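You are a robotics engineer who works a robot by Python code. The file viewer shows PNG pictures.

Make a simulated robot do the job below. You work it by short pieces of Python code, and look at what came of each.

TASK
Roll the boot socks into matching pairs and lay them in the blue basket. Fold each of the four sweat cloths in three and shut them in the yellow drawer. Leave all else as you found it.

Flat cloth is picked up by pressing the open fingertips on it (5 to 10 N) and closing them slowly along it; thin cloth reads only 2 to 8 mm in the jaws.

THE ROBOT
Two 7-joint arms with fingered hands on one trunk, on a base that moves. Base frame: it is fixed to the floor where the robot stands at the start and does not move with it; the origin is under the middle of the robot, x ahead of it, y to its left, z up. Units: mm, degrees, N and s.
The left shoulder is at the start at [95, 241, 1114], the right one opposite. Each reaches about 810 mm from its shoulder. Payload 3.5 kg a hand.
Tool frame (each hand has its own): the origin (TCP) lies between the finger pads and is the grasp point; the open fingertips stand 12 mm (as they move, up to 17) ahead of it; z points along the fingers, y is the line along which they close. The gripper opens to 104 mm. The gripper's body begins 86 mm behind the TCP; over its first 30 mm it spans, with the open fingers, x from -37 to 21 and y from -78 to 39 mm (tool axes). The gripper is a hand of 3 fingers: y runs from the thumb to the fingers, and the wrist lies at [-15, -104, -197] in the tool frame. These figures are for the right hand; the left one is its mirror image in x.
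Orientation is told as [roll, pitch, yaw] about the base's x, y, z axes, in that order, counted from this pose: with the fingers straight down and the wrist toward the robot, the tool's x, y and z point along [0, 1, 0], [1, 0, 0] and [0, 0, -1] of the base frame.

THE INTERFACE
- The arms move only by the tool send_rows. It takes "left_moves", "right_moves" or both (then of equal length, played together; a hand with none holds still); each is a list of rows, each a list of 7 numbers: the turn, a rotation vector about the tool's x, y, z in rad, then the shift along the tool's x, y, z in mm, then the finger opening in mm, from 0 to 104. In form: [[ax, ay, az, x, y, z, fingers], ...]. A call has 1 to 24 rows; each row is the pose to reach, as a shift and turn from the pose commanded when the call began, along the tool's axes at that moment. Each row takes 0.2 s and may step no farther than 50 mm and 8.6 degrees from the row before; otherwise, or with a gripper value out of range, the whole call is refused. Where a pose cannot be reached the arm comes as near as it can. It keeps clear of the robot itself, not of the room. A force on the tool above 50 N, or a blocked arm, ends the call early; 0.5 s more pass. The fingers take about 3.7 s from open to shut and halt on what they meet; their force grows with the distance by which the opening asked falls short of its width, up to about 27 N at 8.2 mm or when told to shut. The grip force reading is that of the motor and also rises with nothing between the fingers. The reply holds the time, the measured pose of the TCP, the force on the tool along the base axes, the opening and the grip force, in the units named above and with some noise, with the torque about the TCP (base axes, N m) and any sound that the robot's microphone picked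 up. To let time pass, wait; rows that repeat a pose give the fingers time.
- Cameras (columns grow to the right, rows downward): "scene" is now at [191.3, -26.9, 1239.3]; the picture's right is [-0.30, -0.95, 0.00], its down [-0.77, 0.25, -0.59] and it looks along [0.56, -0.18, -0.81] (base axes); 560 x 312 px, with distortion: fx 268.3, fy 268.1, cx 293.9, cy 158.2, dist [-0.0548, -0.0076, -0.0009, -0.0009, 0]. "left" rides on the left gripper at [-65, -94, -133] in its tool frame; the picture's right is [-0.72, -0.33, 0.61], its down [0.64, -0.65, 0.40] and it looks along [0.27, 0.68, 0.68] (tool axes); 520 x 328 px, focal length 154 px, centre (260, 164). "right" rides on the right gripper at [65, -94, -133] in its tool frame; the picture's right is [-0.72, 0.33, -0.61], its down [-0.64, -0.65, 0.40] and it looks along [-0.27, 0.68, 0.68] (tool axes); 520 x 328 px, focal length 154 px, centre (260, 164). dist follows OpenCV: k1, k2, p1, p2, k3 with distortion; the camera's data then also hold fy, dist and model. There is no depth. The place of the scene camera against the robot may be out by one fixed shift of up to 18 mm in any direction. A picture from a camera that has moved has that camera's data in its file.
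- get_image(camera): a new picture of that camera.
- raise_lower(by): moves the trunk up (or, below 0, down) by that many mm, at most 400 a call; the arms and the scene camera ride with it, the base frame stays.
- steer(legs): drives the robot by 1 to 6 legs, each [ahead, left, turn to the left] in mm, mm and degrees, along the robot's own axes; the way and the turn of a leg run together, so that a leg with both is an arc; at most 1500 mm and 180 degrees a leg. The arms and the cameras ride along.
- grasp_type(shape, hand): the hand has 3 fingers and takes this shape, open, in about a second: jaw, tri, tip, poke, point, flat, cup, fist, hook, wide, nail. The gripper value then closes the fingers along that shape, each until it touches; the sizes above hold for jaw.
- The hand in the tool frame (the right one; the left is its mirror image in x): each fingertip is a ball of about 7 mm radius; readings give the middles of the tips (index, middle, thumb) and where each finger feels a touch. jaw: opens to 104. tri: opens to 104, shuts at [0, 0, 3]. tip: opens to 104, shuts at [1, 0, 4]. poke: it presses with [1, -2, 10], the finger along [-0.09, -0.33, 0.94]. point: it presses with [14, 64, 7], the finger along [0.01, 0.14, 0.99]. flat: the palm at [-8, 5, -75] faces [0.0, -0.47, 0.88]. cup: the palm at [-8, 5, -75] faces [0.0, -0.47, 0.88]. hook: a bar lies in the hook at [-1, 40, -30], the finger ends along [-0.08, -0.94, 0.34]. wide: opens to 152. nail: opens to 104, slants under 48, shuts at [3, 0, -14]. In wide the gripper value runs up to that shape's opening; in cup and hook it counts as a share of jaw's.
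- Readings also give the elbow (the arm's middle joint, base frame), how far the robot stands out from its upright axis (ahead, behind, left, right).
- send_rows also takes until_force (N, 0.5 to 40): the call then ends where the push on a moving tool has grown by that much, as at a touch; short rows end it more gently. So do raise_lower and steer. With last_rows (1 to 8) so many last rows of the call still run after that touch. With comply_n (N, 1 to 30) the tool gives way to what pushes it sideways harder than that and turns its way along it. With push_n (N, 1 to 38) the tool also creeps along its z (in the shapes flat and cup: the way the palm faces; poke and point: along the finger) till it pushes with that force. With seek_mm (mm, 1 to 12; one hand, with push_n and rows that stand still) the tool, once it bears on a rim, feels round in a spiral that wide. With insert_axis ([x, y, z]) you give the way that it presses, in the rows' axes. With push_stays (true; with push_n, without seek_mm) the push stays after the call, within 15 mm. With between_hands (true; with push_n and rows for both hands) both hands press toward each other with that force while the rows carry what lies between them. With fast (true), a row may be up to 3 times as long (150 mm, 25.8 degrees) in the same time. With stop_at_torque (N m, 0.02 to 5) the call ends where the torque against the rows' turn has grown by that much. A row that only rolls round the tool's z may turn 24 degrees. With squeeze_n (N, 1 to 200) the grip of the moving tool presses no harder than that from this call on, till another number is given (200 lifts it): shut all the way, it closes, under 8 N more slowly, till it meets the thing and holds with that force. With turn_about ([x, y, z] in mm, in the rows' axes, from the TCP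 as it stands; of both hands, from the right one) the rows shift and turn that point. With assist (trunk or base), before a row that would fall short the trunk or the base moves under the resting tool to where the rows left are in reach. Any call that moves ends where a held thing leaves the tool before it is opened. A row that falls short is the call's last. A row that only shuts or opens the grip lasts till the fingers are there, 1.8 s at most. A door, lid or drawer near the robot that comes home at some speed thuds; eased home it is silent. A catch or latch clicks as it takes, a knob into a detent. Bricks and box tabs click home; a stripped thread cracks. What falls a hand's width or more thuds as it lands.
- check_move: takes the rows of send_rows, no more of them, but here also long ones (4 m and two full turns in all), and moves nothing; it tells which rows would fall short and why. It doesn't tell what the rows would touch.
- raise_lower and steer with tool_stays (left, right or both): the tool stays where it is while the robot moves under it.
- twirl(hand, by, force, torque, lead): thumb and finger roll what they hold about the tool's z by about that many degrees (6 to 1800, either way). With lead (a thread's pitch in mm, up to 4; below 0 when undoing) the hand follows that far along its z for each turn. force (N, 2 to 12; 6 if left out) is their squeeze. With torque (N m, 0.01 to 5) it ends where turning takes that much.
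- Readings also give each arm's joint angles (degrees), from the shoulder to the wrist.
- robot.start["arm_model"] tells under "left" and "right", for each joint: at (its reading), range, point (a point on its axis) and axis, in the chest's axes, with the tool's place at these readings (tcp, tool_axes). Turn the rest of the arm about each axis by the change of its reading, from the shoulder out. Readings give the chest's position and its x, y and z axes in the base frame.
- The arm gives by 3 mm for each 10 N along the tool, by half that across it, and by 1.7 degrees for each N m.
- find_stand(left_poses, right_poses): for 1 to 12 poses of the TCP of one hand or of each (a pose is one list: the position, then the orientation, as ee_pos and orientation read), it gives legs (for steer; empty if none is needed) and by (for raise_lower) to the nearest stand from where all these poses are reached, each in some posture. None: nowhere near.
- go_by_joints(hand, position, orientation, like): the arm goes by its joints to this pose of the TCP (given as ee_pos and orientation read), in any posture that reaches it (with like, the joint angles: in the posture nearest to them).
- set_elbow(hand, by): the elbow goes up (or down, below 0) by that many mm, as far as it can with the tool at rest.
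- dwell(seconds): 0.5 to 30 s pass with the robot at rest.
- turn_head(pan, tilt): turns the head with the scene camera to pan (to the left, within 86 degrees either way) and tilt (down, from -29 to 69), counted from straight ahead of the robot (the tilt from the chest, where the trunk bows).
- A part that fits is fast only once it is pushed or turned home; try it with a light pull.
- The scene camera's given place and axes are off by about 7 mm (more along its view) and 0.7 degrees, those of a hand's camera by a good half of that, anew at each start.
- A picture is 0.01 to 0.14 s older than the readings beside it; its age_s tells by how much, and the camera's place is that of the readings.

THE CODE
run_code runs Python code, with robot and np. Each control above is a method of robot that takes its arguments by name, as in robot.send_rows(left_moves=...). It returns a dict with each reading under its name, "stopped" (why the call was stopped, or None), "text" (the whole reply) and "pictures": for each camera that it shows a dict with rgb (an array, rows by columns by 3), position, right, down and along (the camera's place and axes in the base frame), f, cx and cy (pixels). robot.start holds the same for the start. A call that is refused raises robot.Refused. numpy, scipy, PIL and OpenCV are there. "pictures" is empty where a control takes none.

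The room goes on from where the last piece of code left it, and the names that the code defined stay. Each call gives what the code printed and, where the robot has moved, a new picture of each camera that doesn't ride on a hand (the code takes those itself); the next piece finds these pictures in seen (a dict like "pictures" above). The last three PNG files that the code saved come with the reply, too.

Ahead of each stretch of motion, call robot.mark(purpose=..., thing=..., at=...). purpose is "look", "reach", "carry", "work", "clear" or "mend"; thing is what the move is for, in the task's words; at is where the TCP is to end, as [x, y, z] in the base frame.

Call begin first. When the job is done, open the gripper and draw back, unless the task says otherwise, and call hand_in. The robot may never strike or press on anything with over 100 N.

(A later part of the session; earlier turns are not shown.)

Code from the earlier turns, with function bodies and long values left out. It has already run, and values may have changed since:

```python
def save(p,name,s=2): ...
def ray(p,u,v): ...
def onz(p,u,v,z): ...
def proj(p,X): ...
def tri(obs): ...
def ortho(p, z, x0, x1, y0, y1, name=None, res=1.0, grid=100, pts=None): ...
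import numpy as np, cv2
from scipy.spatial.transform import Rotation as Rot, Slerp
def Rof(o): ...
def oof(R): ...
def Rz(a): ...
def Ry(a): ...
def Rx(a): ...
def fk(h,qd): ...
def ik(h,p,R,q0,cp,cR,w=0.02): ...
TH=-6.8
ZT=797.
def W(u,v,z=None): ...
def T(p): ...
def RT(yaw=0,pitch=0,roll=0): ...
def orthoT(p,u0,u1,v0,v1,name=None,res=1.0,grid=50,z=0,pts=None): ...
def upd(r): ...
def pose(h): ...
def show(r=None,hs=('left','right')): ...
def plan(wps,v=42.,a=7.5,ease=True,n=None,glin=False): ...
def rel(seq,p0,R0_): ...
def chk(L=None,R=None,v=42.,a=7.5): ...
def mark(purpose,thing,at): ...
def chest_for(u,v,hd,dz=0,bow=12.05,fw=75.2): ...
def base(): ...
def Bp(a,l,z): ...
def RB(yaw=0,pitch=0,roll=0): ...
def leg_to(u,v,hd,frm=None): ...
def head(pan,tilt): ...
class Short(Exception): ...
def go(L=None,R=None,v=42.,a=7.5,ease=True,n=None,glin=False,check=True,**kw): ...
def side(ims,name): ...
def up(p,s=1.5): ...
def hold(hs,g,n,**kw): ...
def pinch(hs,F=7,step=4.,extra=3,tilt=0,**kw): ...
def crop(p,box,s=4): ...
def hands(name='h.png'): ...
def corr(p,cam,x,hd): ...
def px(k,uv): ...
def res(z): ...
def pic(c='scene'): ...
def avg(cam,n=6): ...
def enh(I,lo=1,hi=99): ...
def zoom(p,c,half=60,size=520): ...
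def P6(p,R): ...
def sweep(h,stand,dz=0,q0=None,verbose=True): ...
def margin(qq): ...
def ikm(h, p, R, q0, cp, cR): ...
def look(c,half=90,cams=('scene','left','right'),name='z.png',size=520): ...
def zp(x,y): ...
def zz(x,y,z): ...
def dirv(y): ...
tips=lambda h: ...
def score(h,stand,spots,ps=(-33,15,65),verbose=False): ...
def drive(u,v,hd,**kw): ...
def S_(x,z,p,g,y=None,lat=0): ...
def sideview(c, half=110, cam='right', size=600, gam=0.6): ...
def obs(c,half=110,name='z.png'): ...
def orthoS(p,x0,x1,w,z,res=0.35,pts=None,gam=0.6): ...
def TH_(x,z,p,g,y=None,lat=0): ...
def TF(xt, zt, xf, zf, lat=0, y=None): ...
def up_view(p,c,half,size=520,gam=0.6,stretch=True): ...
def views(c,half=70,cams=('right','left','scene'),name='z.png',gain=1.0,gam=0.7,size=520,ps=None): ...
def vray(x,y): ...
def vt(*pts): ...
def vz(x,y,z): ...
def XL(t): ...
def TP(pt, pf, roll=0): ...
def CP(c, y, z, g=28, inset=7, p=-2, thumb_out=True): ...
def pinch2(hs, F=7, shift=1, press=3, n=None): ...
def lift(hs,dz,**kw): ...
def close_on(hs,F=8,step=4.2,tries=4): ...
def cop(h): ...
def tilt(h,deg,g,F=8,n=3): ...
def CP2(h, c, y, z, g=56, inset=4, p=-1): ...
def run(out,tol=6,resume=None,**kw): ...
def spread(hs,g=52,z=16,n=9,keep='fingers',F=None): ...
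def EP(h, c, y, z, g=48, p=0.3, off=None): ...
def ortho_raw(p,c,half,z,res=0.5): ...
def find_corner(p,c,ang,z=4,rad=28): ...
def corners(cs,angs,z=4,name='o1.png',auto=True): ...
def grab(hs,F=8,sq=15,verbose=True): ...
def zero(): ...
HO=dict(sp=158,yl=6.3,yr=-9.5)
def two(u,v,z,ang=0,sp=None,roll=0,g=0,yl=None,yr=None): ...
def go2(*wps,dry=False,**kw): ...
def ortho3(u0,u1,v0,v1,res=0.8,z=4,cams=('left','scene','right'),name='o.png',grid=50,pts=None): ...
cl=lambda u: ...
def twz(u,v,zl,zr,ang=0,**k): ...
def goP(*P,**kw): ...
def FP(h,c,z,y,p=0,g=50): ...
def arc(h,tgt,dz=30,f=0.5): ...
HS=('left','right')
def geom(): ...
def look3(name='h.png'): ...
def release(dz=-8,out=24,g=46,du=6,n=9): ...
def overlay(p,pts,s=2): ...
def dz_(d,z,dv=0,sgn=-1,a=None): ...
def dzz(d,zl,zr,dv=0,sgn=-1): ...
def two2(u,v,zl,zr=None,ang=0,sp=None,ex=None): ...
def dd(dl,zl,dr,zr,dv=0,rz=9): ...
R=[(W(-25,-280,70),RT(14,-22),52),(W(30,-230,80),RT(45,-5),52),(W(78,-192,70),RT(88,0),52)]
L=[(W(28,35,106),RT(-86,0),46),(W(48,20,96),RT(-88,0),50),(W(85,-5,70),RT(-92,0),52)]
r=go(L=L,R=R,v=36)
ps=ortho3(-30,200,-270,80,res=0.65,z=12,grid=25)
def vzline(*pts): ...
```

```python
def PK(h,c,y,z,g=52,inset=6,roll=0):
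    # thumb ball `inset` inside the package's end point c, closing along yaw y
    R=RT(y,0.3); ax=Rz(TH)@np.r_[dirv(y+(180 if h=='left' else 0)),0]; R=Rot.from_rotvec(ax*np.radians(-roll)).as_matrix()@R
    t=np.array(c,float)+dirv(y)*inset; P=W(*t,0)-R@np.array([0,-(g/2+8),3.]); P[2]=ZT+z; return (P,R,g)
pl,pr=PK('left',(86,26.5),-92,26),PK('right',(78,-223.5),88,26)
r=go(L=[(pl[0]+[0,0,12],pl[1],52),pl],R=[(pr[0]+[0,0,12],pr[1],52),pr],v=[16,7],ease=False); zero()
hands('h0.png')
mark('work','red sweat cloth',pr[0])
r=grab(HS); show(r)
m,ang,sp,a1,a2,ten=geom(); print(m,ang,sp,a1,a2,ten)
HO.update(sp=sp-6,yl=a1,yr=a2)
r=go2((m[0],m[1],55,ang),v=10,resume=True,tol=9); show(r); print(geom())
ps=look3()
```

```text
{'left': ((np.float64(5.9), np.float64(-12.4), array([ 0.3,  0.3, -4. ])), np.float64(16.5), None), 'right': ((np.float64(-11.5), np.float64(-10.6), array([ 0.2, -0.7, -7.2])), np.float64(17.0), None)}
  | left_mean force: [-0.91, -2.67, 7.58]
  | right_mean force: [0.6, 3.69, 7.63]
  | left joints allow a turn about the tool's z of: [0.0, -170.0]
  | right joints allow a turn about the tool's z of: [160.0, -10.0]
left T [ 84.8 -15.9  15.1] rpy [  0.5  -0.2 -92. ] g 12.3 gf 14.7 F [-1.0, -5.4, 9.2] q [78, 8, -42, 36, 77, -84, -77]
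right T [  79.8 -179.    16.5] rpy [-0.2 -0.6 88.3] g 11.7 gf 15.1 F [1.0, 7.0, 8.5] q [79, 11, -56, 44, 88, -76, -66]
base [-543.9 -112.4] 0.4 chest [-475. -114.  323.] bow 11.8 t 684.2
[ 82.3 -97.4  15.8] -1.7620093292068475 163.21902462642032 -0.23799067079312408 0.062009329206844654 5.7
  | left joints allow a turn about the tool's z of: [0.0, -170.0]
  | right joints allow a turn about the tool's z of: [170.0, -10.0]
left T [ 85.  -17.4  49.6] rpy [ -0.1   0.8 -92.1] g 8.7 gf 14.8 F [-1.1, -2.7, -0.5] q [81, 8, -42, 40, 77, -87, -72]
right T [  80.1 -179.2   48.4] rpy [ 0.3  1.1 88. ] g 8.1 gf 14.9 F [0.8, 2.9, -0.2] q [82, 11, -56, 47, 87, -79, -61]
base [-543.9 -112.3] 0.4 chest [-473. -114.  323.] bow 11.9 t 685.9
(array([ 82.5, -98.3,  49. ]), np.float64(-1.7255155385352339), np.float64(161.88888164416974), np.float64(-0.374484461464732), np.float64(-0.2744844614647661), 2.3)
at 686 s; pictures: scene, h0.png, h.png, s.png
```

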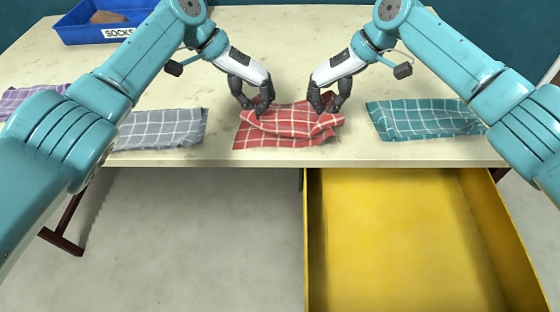

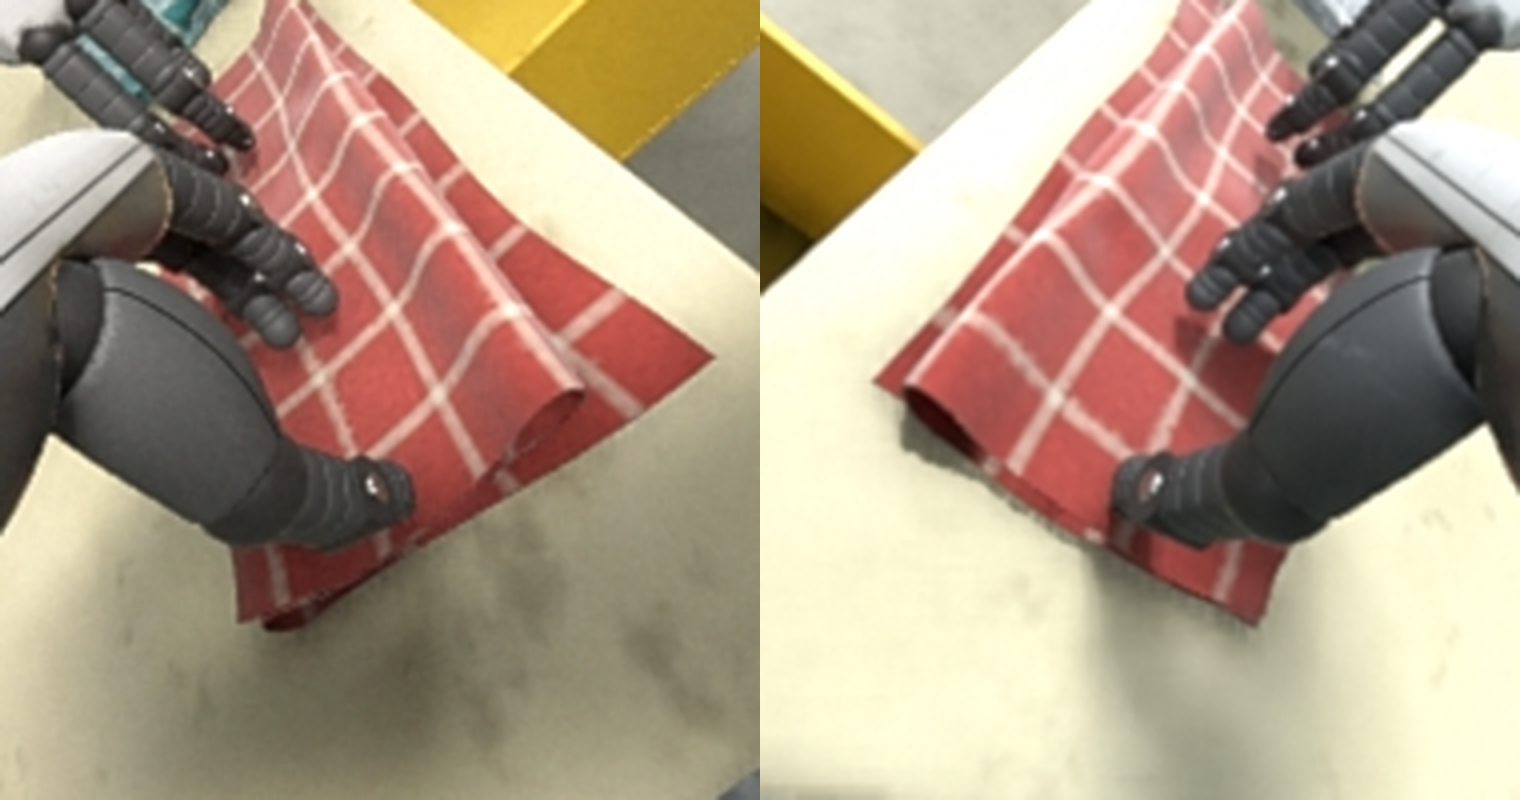

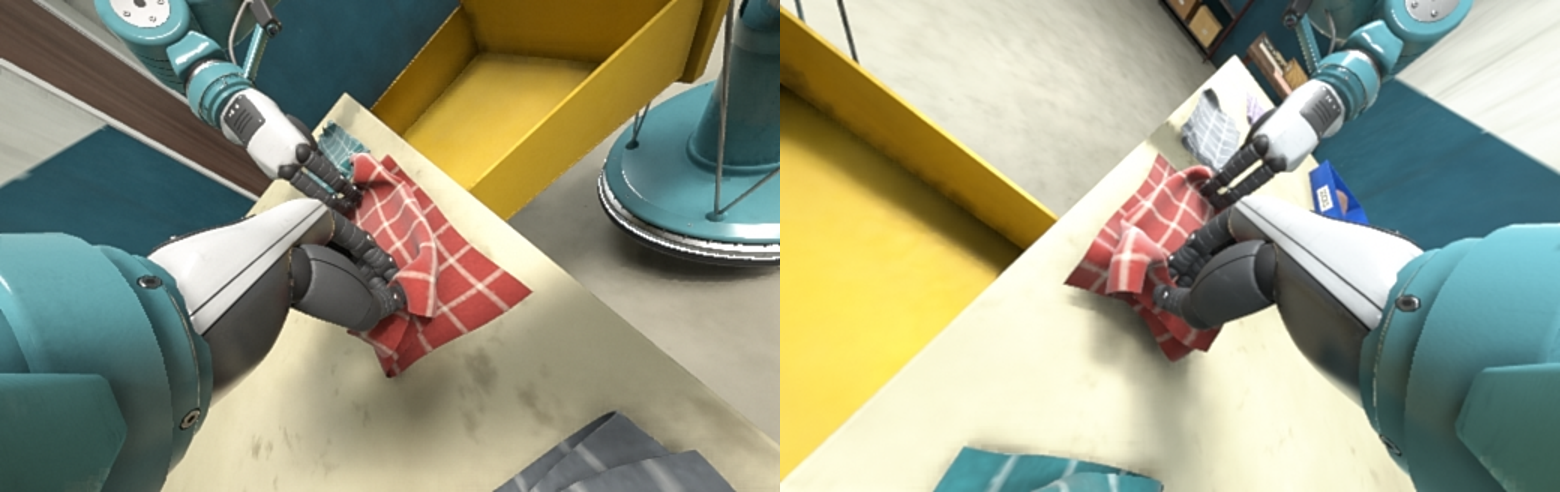

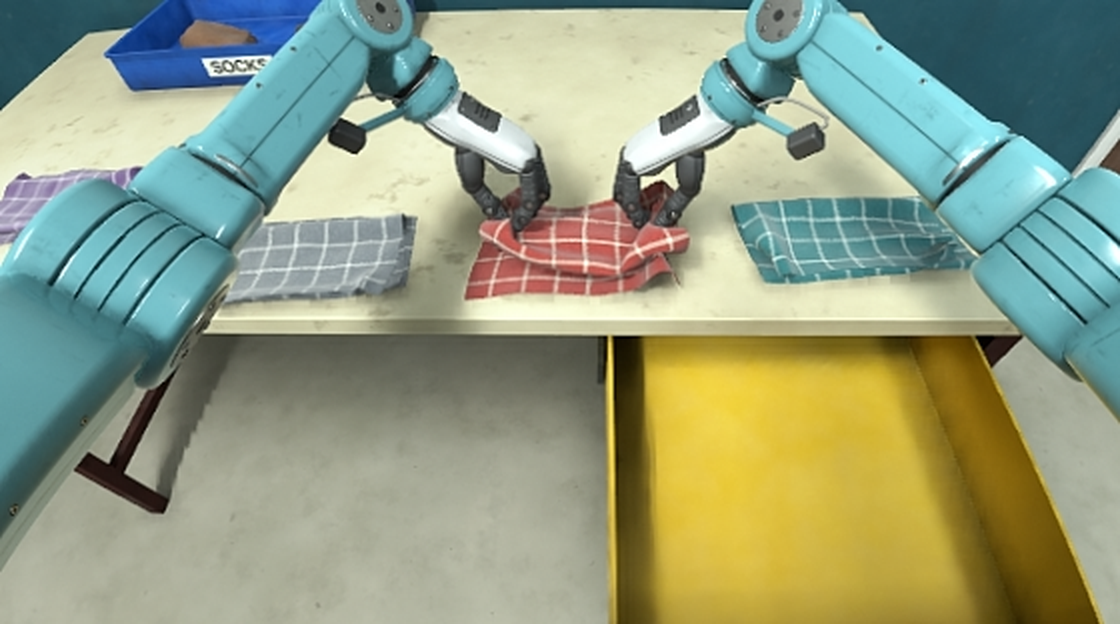

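```python
ps=[avg(c,6) for c in('left','scene','right')]
views(W(70,0,25),70,ps=ps,name='z1.png',gam=0.8); views(W(70,-200,25),70,ps=ps,name='z2.png',gam=0.8)
```

```text
at 686 s; pictures: z1.png, z2.png
```

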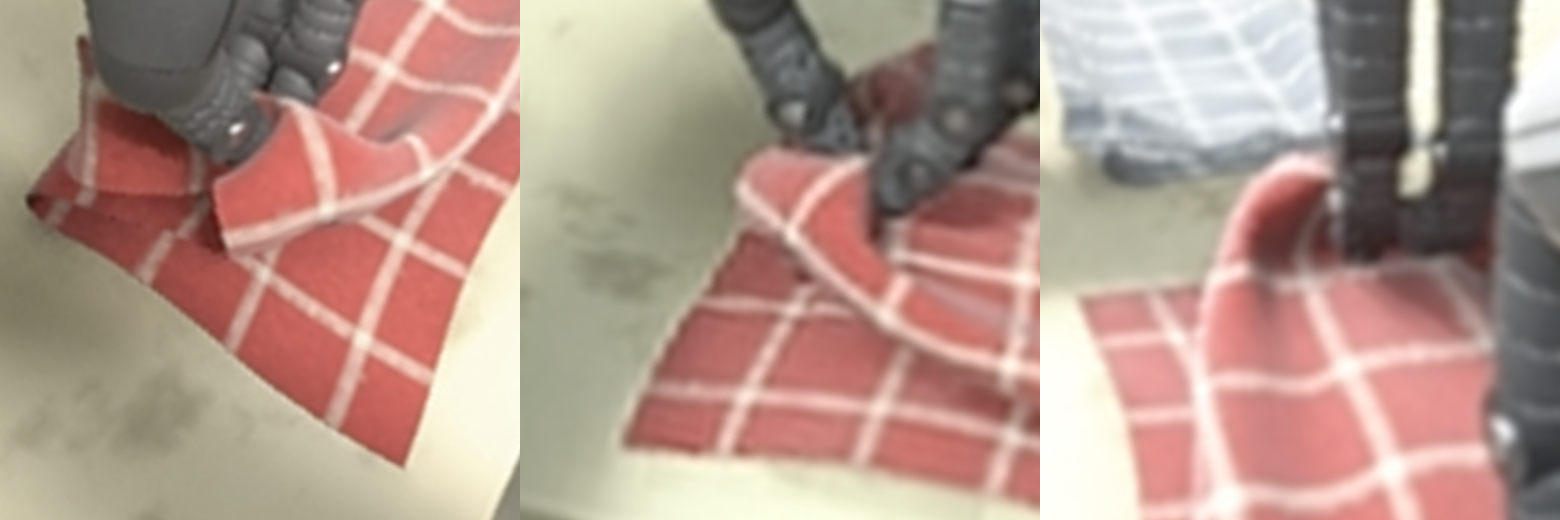

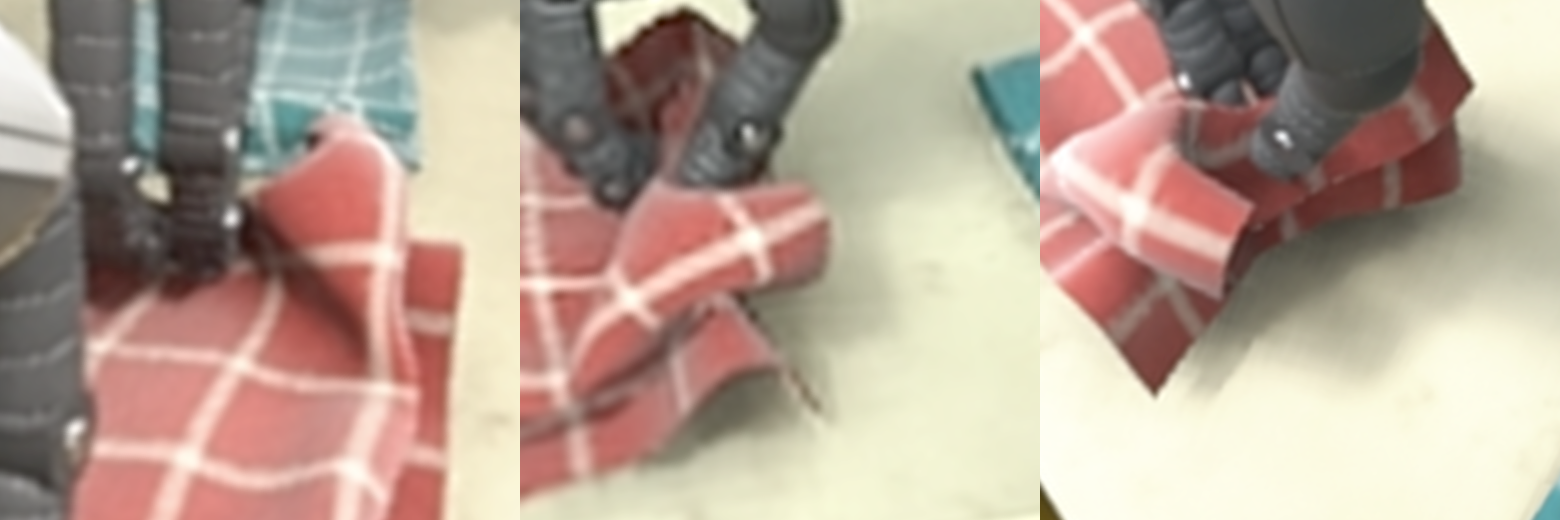

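```python
HO.update(sp=156,yl=0,yr=0)
mark('carry','red sweat cloth',two(-75,-335,-125)[1][0])
r=go2((60,-110,130,-1),(-60,-230,135,0),(-185,-325,70,0),v=30,resume=True,tol=9); show(r); print(geom())
ps=look3()
```

```text
| left joints allow a turn about the tool's z of: [90.0, -70.0]
  | right joints allow a turn about the tool's z of: [50.0, -160.0]
left T [-185.2 -245.7   69.6] rpy [  0.    0.4 -90.4] g 8.4 gf 15.0 F [-0.5, -1.1, -0.4] q [64, 1, -64, 106, 58, -83, -3]
right T [-184.2 -404.2   69.8] rpy [-0.4  0.6 90.1] g 7.8 gf 14.9 F [0.0, 1.4, 0.0] q [42, 84, -37, 124, 113, -66, -61]
base [-543.9 -112.3] 0.4 chest [-473. -114.  324.] bow 11.9 t 689.9
(array([-184.7, -324.9,   69.7]), np.float64(0.3520270082118344), np.float64(158.5026498201213), np.float64(-0.7520270082118117), np.float64(-0.2520270082118401), 0.7)
at 690 s; pictures: scene, h.png, s.png
```

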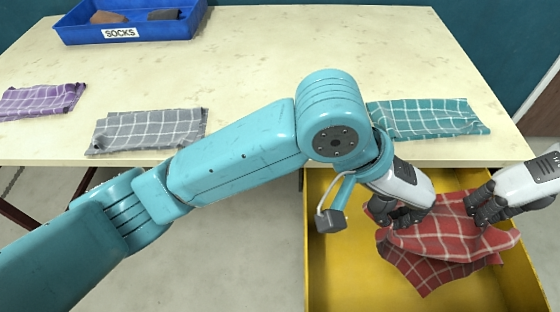

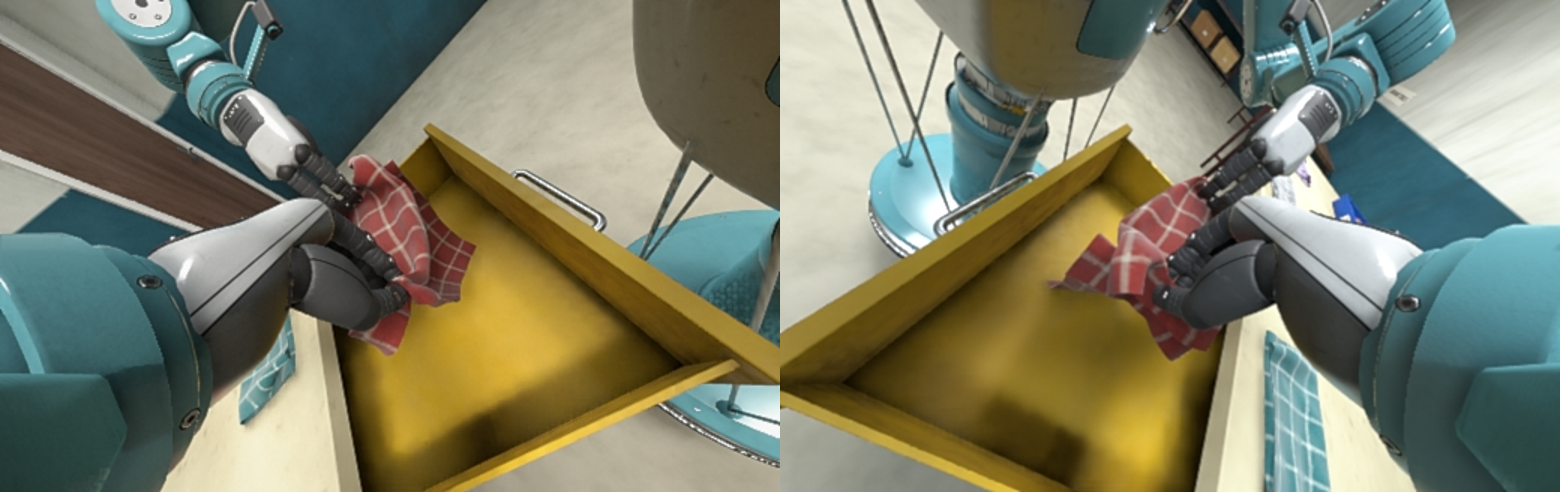

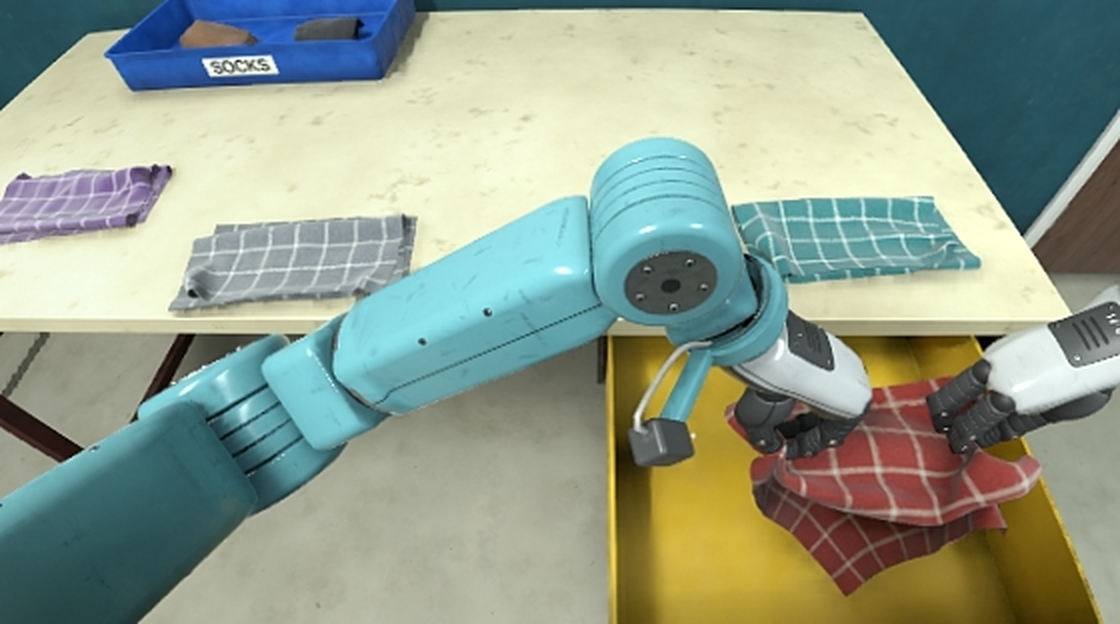

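```python
ps=[avg(c,3) for c in('left','scene','right')]
views(W(-190,-320,0),150,ps=ps,name='z.png',gam=0.7)
```

```text
at 690 s; pictures: z.png
```

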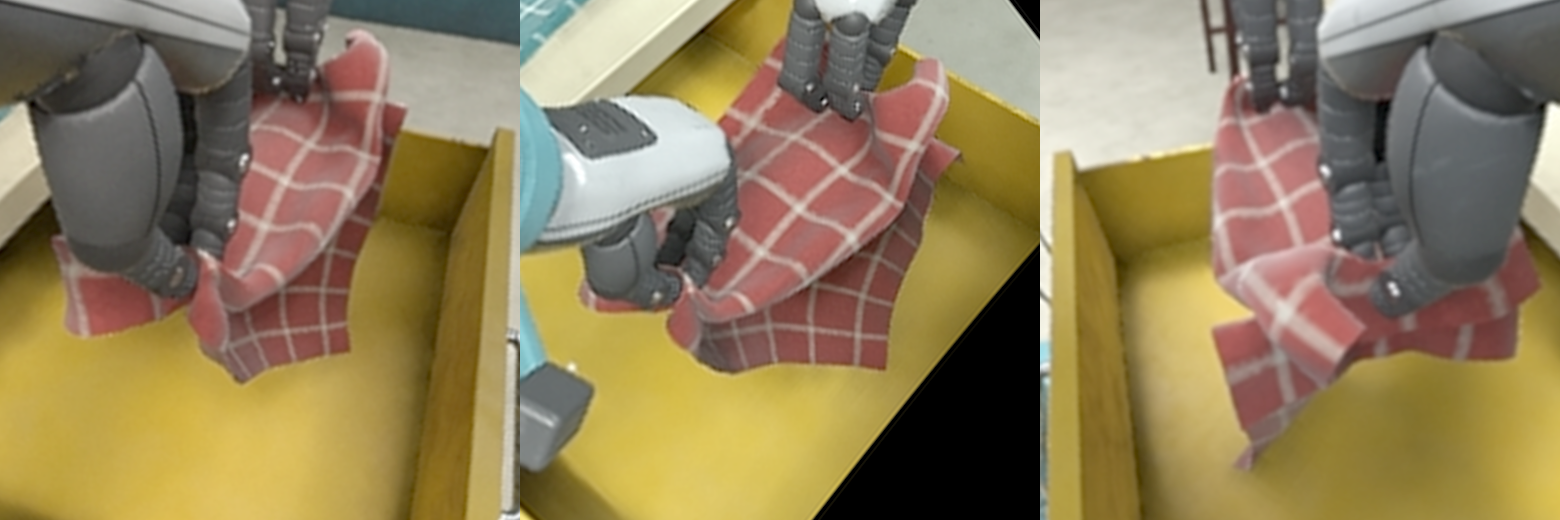

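```python
print('corner',vt((349,351),(886,369),(1245,470))); print('kink',vt((241,382),(735,375))); print('right corner',vt((404,107),(962,155),(1213,330))); print('far-left top',vt((55,238),(582,285)), 'far-left',vt((75,335),(600,310)))
```

```text
corner (array([-250.5, -368.5, -150.7]), [2.9, 2.6, 2.3])
kink (array([-200.2, -262.9,  -41.9]), [2.0, 2.0])
right corner (array([-248.2, -398.9,   65. ]), [2.6, 2.1, 0.8])
far-left top (array([-188. , -199.1,  138.5]), [1.3, 1.3]) far-left (array([-162.4, -213.3,   66.6]), [1.9, 1.9])
at 690 s; pictures: none, as the robot has not moved
```

```python
wp=[(-205,-250,95,0),(-232,-185,85,0),(-215,-215,52,0),(-125,-330,-15,0)]
t=go2(*wp,dry=True); print(t[:300])
if 'fall short' not in t:
    mark('mend','red sweat cloth',two(*wp[-1])[1][0])
    r=go2(*wp[:2],v=26,resume=True,tol=9)
    ps=[pic(c) for c in('left','scene','right')]; views(W(-230,-220,-20),170,ps=ps,name='z1.png',gam=0.7)
    r=go2(*wp[2:],v=18,resume=True,tol=9); show(r)
    ps=[avg(c,2) for c in('left','scene','right')]; views(W(-200,-310,-90),170,ps=ps,name='z.png',gam=0.7); save(ps[1],'s.png',2)
```

```text
every row is in reach
left fingertips at the last pose, as now bent (base frame): [[436.0, -245.0, 778.0], [452.0, -247.0, 779.0], [442.0, -232.0, 782.0]]
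right fingertips at the last pose, as now bent (base frame): [[419.0, -378.0, 777.0], [436.0, -382.0, 778.0], [422.0, -394.0, 780.0]]
  | left joints allow a turn about the tool's z of: [60.0, -90.0]
  | right joints allow a turn about the tool's z of: [140.0, -140.0]
left T [-123.9 -252.1  -16.1] rpy [ -0.1   0.4 -89.9] g 6.0 gf 14.4 F [-0.7, -0.5, -0.2] q [60, 0, -65, 86, 57, -71, -21]
right T [-125.5 -408.1  -15.6] rpy [ 0.1  0.  90.2] g 7.8 gf 14.7 F [0.0, 0.6, 0.2] q [43, 67, -44, 104, 103, -69, -69]
base [-543.9 -112.3] 0.4 chest [-473. -114.  324.] bow 11.9 t 695.7
at 696 s; pictures: scene, z1.png, z.png, s.png
```

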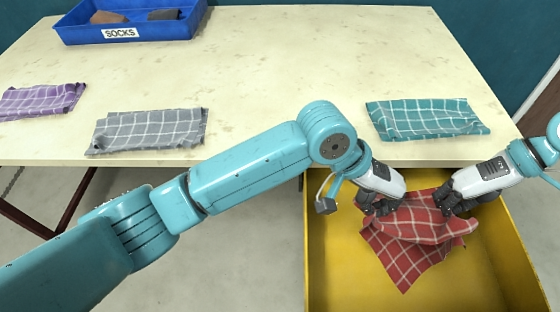

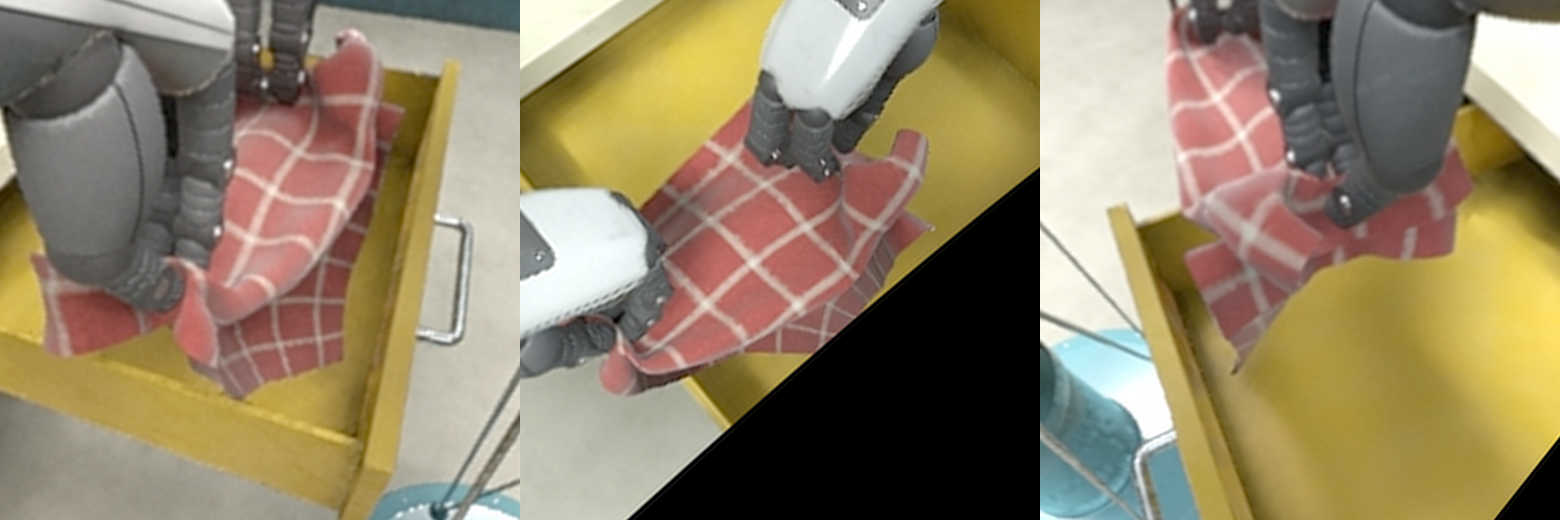

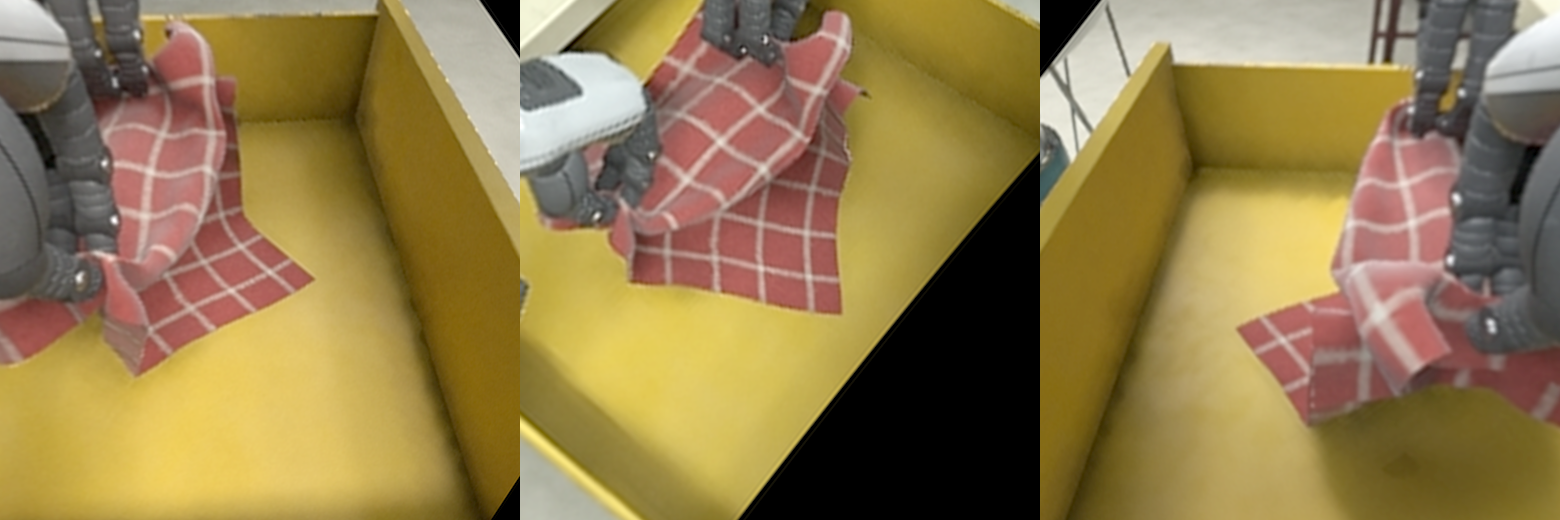

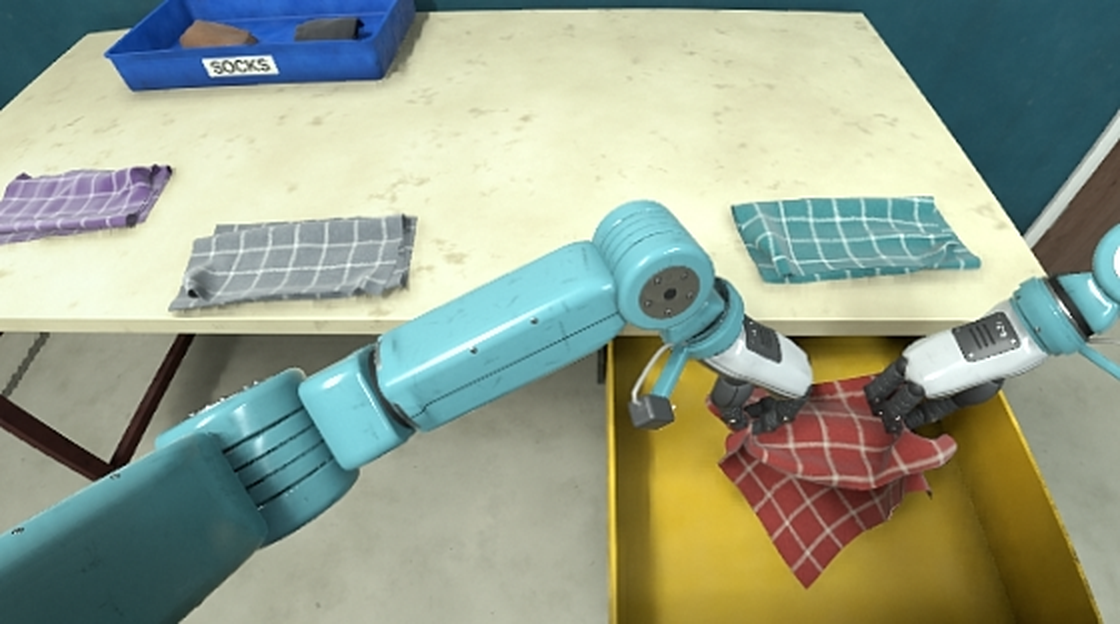

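```python
print('corner',vt((314,279),(841,314),(1238,328))); print('kink',vt((137,375),(632,283))); print('hem bend',vt((246,218),(841,198))); print('right corner',vt((236,80),(868,96))); print('side line1',vt((297,288),(812,311)),'2',vt((258,305),(762,303)),'3',vt((214,328),(718,290)))
print('floor',vz(314,279,-151),vz(841,314,-151),vz(1238,328,-151))
```

```text
corner (array([-243.9, -326.2, -146. ]), [2.0, 2.5, 0.8])
kink (array([-122.4, -246. , -115.3]), [1.5, 1.5])
hem bend (array([-191.4, -396.7, -143.9]), [2.1, 2.1])
right corner (array([-191.8, -410.5,  -24.9]), [1.6, 1.6])
side line1 (array([-228.4, -309.1, -129.3]), [1.9, 1.9]) 2 (array([-199.2, -290.8, -120.3]), [2.9, 2.9]) 3 (array([-167.1, -282. , -130.9]), [1.4, 1.4])
floor [-245.4 -331.7 -151. ] [-242.6 -325.5 -151. ] [-245.2 -323.7 -151. ]
at 696 s; pictures: none, as the robot has not moved
```

```python
wp1=[(-150,-270,60,-12),(-130,-185,88,-36)]
wp2=[(-132,-215,50,-36),(-135,-292,-15,-36)]
t=go2(*wp1,*wp2,(-150,-325,-70,-20),(-162,-345,-120,0),dry=True); print(t[:300])
if 'fall short' not in t:
    mark('mend','red sweat cloth',two(*wp2[-1])[1][0])
    r=go2(*wp1,v=24,a=6,resume=True,tol=9)
    ps=[pic(c) for c in('left','scene','right')]; views(W(-160,-200,-20),170,ps=ps,name='z1.png',gam=0.7)
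    r=go2(*wp2,v=16,resume=True,tol=9); show(r)
    ps=[avg(c,2) for c in('left','scene','right')]; views(W(-165,-280,-100),170,ps=ps,name='z.png',gam=0.7)
    side([orthoT(p,-330,0,-540,-130,None,res=0.8,z=-148) for p in ps],'o.png')
```

```text
every row is in reach
left fingertips at the last pose, as now bent (base frame): [[396.0, -255.0, 673.0], [414.0, -256.0, 673.0], [403.0, -242.0, 676.0]]
right fingertips at the last pose, as now bent (base frame): [[382.0, -388.0, 672.0], [398.0, -392.0, 673.0], [384.0, -405.0, 676.0]]
right hand would fall short: row 10 (row 10: joint 4 at its end (1 is at the shoulder); short by 7.0 mm and 1.0 degrees; the last pose is in reach with the trunk moved by 50.0 mm; with assist the robot looks for a place from which the rows are in reach)
left fingertips at the last pose, as now bent (base frame): [[486.0, -114.0, 881.0], [500.0, -125.0, 881.0], [499.0, -107.0, 884.0]]
right fingertips at the last pose, as now bent (base frame): [[398.0, -212.0, 880.0], [409.0, -225.0, 881.0], [390.0, -226.0, 883.0]]
Traceback (most recent call last):
  File "code188", line 6, in <module>
    r=go2(*wp1,v=24,a=6,resume=True,tol=9)
  File "code107", line 9, in go2
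    return go(L=L,R=R,**kw)
  File "code7", line 27, in go
    if 'fall short' in c: print(c); raise Short('check failed, nothing moved')
                                    ^^^^^^^^^^^^^^^^^^^^^^^^^^^^^^^^^^^^^^^^^^
Short: check failed, nothing moved
at 696 s; pictures: scene
```

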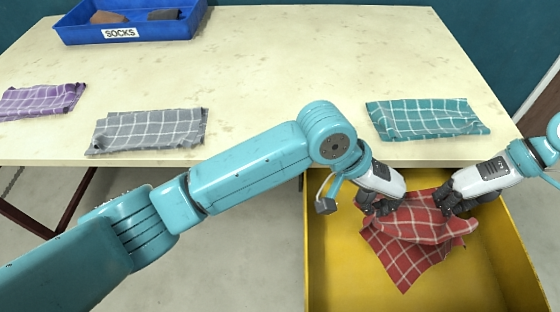

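```python
wp1=[(-135,-270,60,-12),(-108,-188,86,-34)]
wp2=[(-114,-218,50,-35),(-125,-292,-15,-36)]
r=go2(*wp1,v=24,a=6,resume=True,tol=9)
ps=[pic(c) for c in('left','scene','right')]; views(W(-140,-200,-20),170,ps=ps,name='z1.png',gam=0.7)
r=go2(*wp2,v=16,resume=True,tol=9); show(r)
ps=[avg(c,2) for c in('left','scene','right')]; views(W(-160,-280,-100),170,ps=ps,name='z.png',gam=0.7)
side([orthoT(p,-330,0,-540,-130,None,res=0.8,z=-148) for p in ps],'o.png')
```

```text
| left joints allow a turn about the tool's z of: [20.0, -170.0]
  | right joints allow a turn about the tool's z of: [30.0, -210.0]
left T [ -78.4 -228.2  -15.4] rpy [  -0.1    0.7 -125.8] g 6.0 gf 14.7 F [-1.6, -0.9, 0.6] q [78, -7, -77, 52, 97, -76, -74]
right T [-171.2 -355.1  -15.5] rpy [-0.2  0.3 54. ] g 6.6 gf 15.3 F [0.6, 1.4, 0.5] q [34, 79, -50, 133, 64, -41, -2]
base [-543.9 -112.3] 0.4 chest [-474. -114.  324.] bow 11.9 t 702.0
at 703 s; pictures: scene, z1.png, z.png, o.png
```

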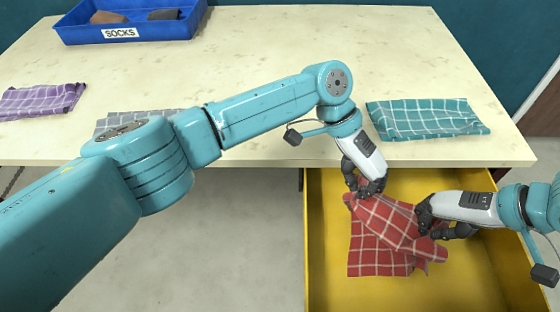

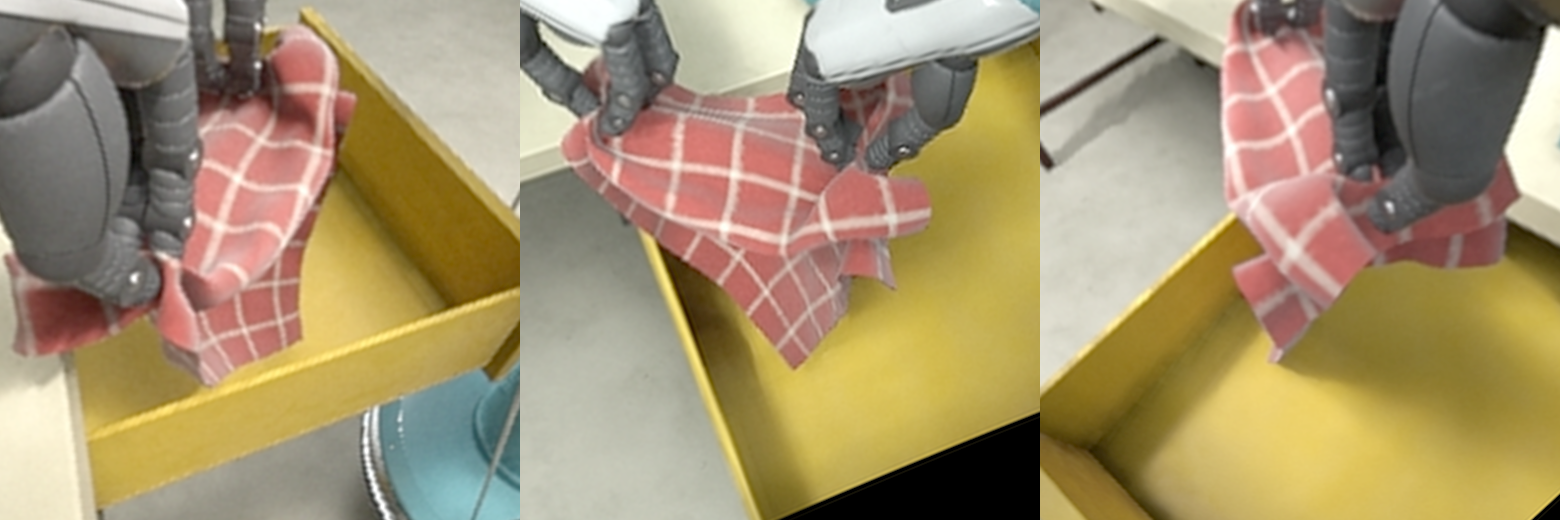

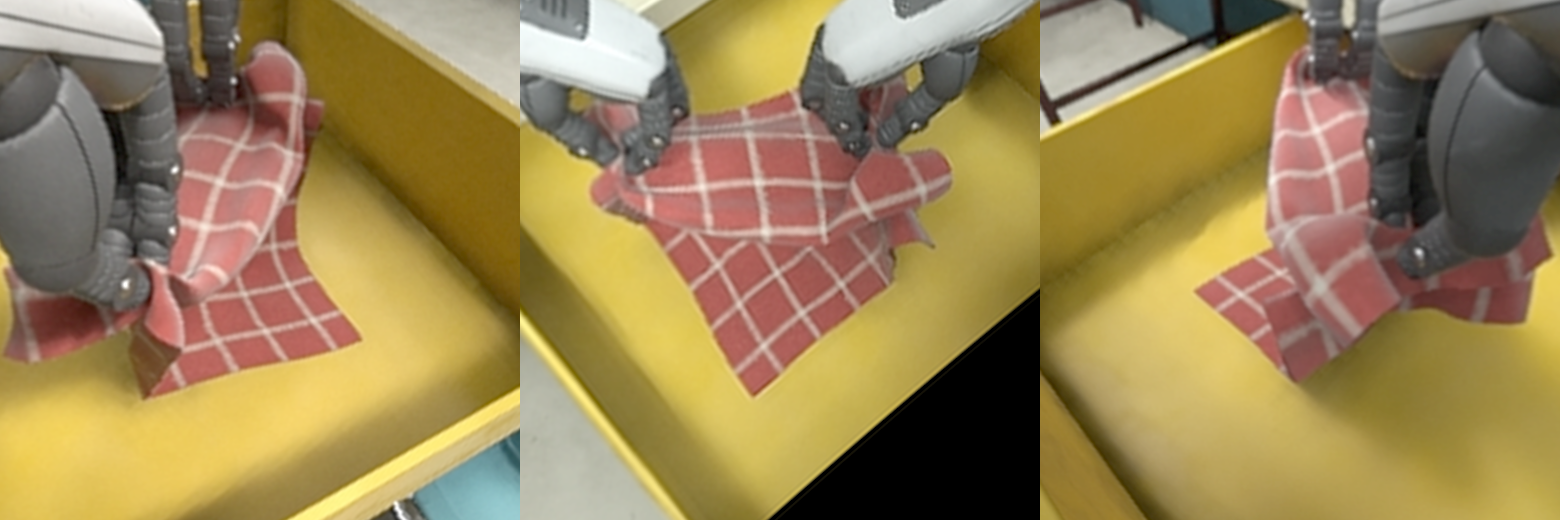

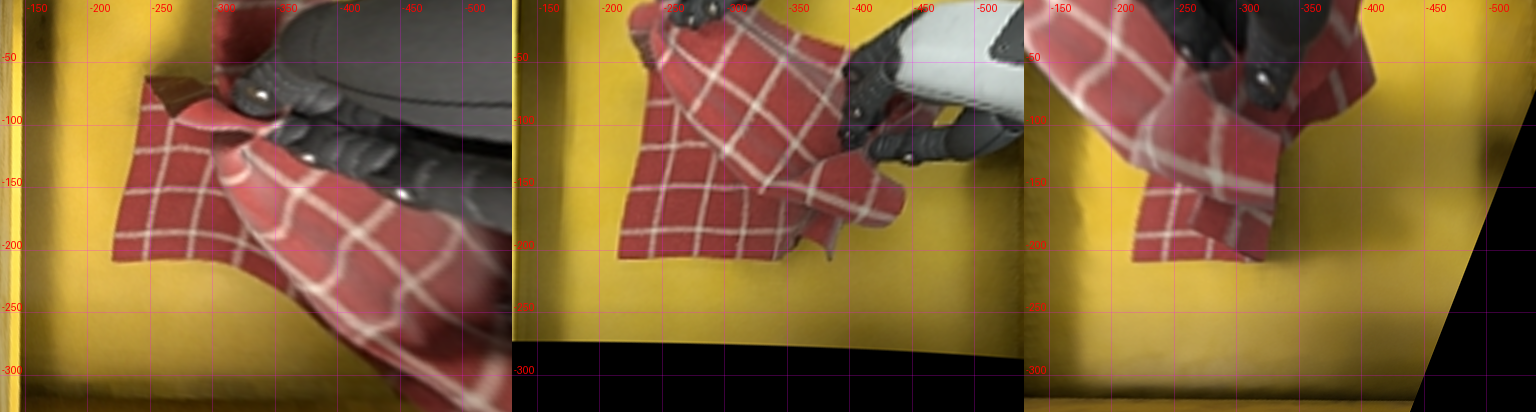

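```python
mark('carry','red sweat cloth',two(-138,-345,-118,-3)[1][0])
r=go2((-128,-320,-62,-24),(-139,-343,-112,-3),v=14,a=5,resume=True,tol=9); show(r)
ps=[avg(c,2) for c in('left','scene','right')]; views(W(-140,-345,-135),150,ps=ps,name='z.png',gam=0.7)
side([orthoT(p,-280,20,-540,-130,None,res=0.8,z=-142) for p in ps],'o.png')
```

```text
| left joints allow a turn about the tool's z of: [40.0, -100.0]
  | right joints allow a turn about the tool's z of: [30.0, -140.0]
left T [-135.8 -266.2 -111.4] rpy [  0.2  -0.1 -93.3] g 6.0 gf 14.4 F [-0.1, 0.3, -0.1] q [71, -1, -96, 72, 76, -42, -24]
right T [-143.8 -420.7 -112.1] rpy [ 0.1  0.1 86.9] g 5.4 gf 14.8 F [0.0, 0.2, 0.1] q [37, 66, -52, 96, 102, -56, -78]
base [-543.9 -112.3] 0.4 chest [-473. -114.  323.] bow 11.9 t 705.0
at 705 s; pictures: scene, z.png, o.png
```

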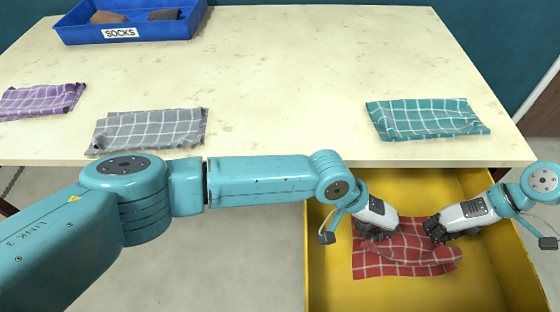

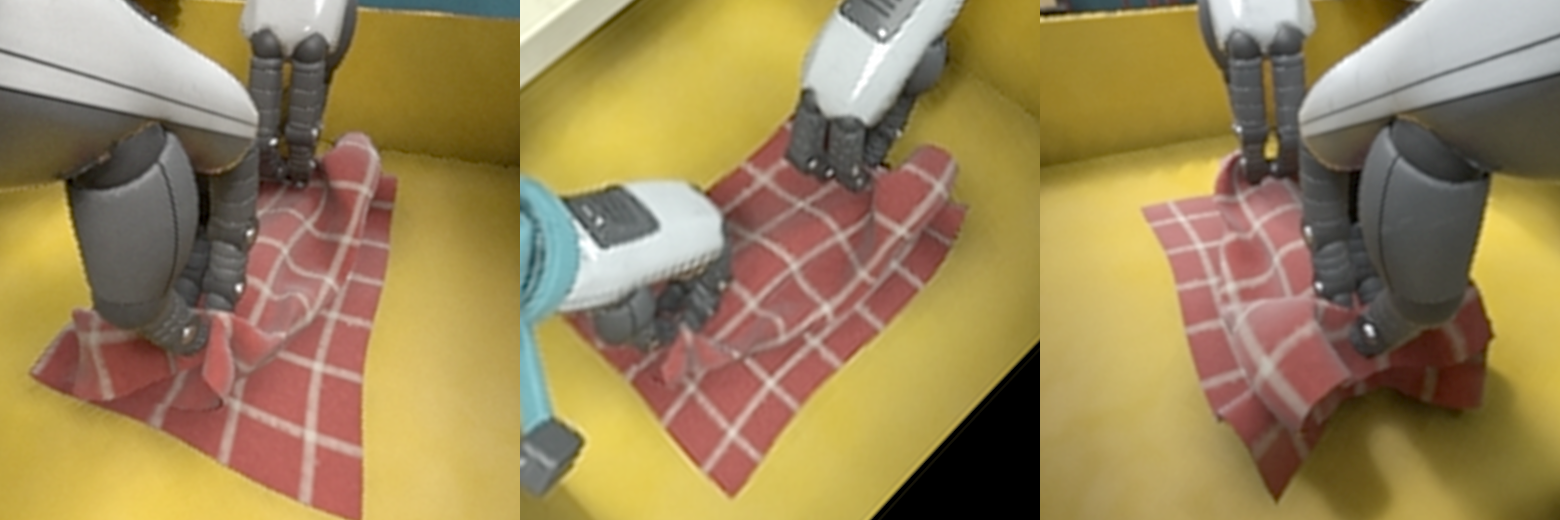

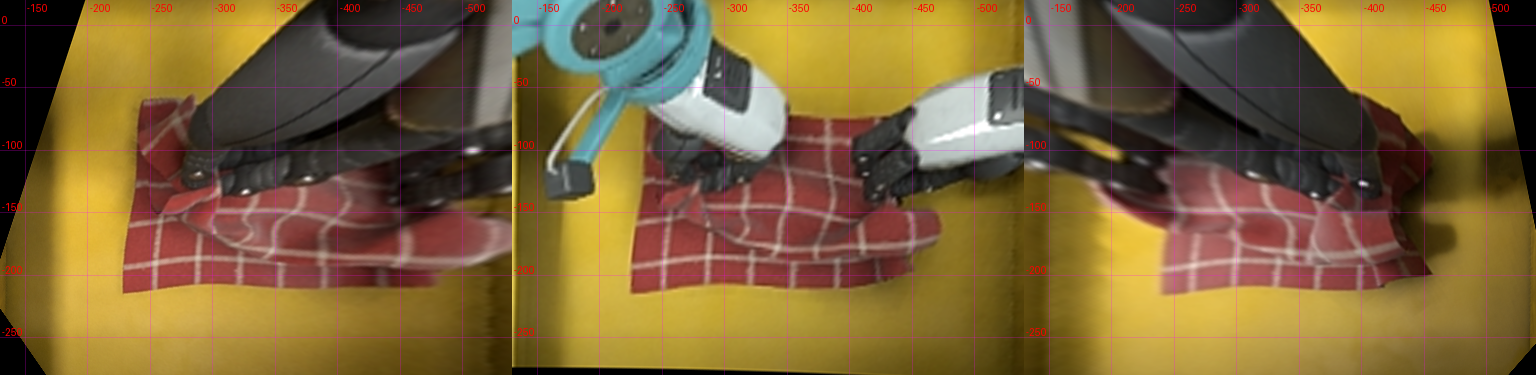

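```python
PR=pose('right'); c=T(PR[0])
def swing(a,z,zr=-122):
    s=np.sqrt(155**2-(z-zr)**2); p_=c[:2]+s*dirv(90+a)
    return (W(*p_,z),RT(-90+a*0.7,0.3),0),(W(c[0],c[1],zr),RT(87+a*0.3,0.3),0)
mark('mend','red sweat cloth',swing(-2,-115)[0][0])
r=goP(swing(8,-82),swing(25,-90),v=14,a=5,resume=True,tol=9)
ps=[pic(c_) for c_ in('left','scene','right')]; side([orthoT(p,-280,20,-540,-130,None,res=0.8,z=-142) for p in ps],'o1.png')
r=goP(swing(16,-106),swing(1,-116),v=12,a=5,resume=True,tol=9); show(r)
ps=[avg(c_,2) for c_ in('left','scene','right')]; views(W(-140,-345,-135),150,ps=ps,name='z.png',gam=0.7)
side([orthoT(p,-280,20,-540,-130,None,res=0.8,z=-142) for p in ps],'o.png')
```

```text
| left joints allow a turn about the tool's z of: [50.0, -100.0]
  | right joints allow a turn about the tool's z of: [30.0, -140.0]
left T [-146.5 -265.6 -116.2] rpy [  0.1   0.3 -89. ] g 6.0 gf 15.5 F [-0.8, -0.4, -0.6] q [73, 0, -100, 76, 70, -38, -10]
right T [-143.8 -420.9 -122.1] rpy [ 0.1  0.3 87.2] g 5.7 gf 15.4 F [-0.1, 0.7, 0.2] q [36, 64, -52, 95, 102, -56, -79]
base [-543.9 -112.4] 0.4 chest [-473. -114.  323.] bow 11.9 t 710.6
at 711 s; pictures: scene, o1.png, z.png, o.png
```

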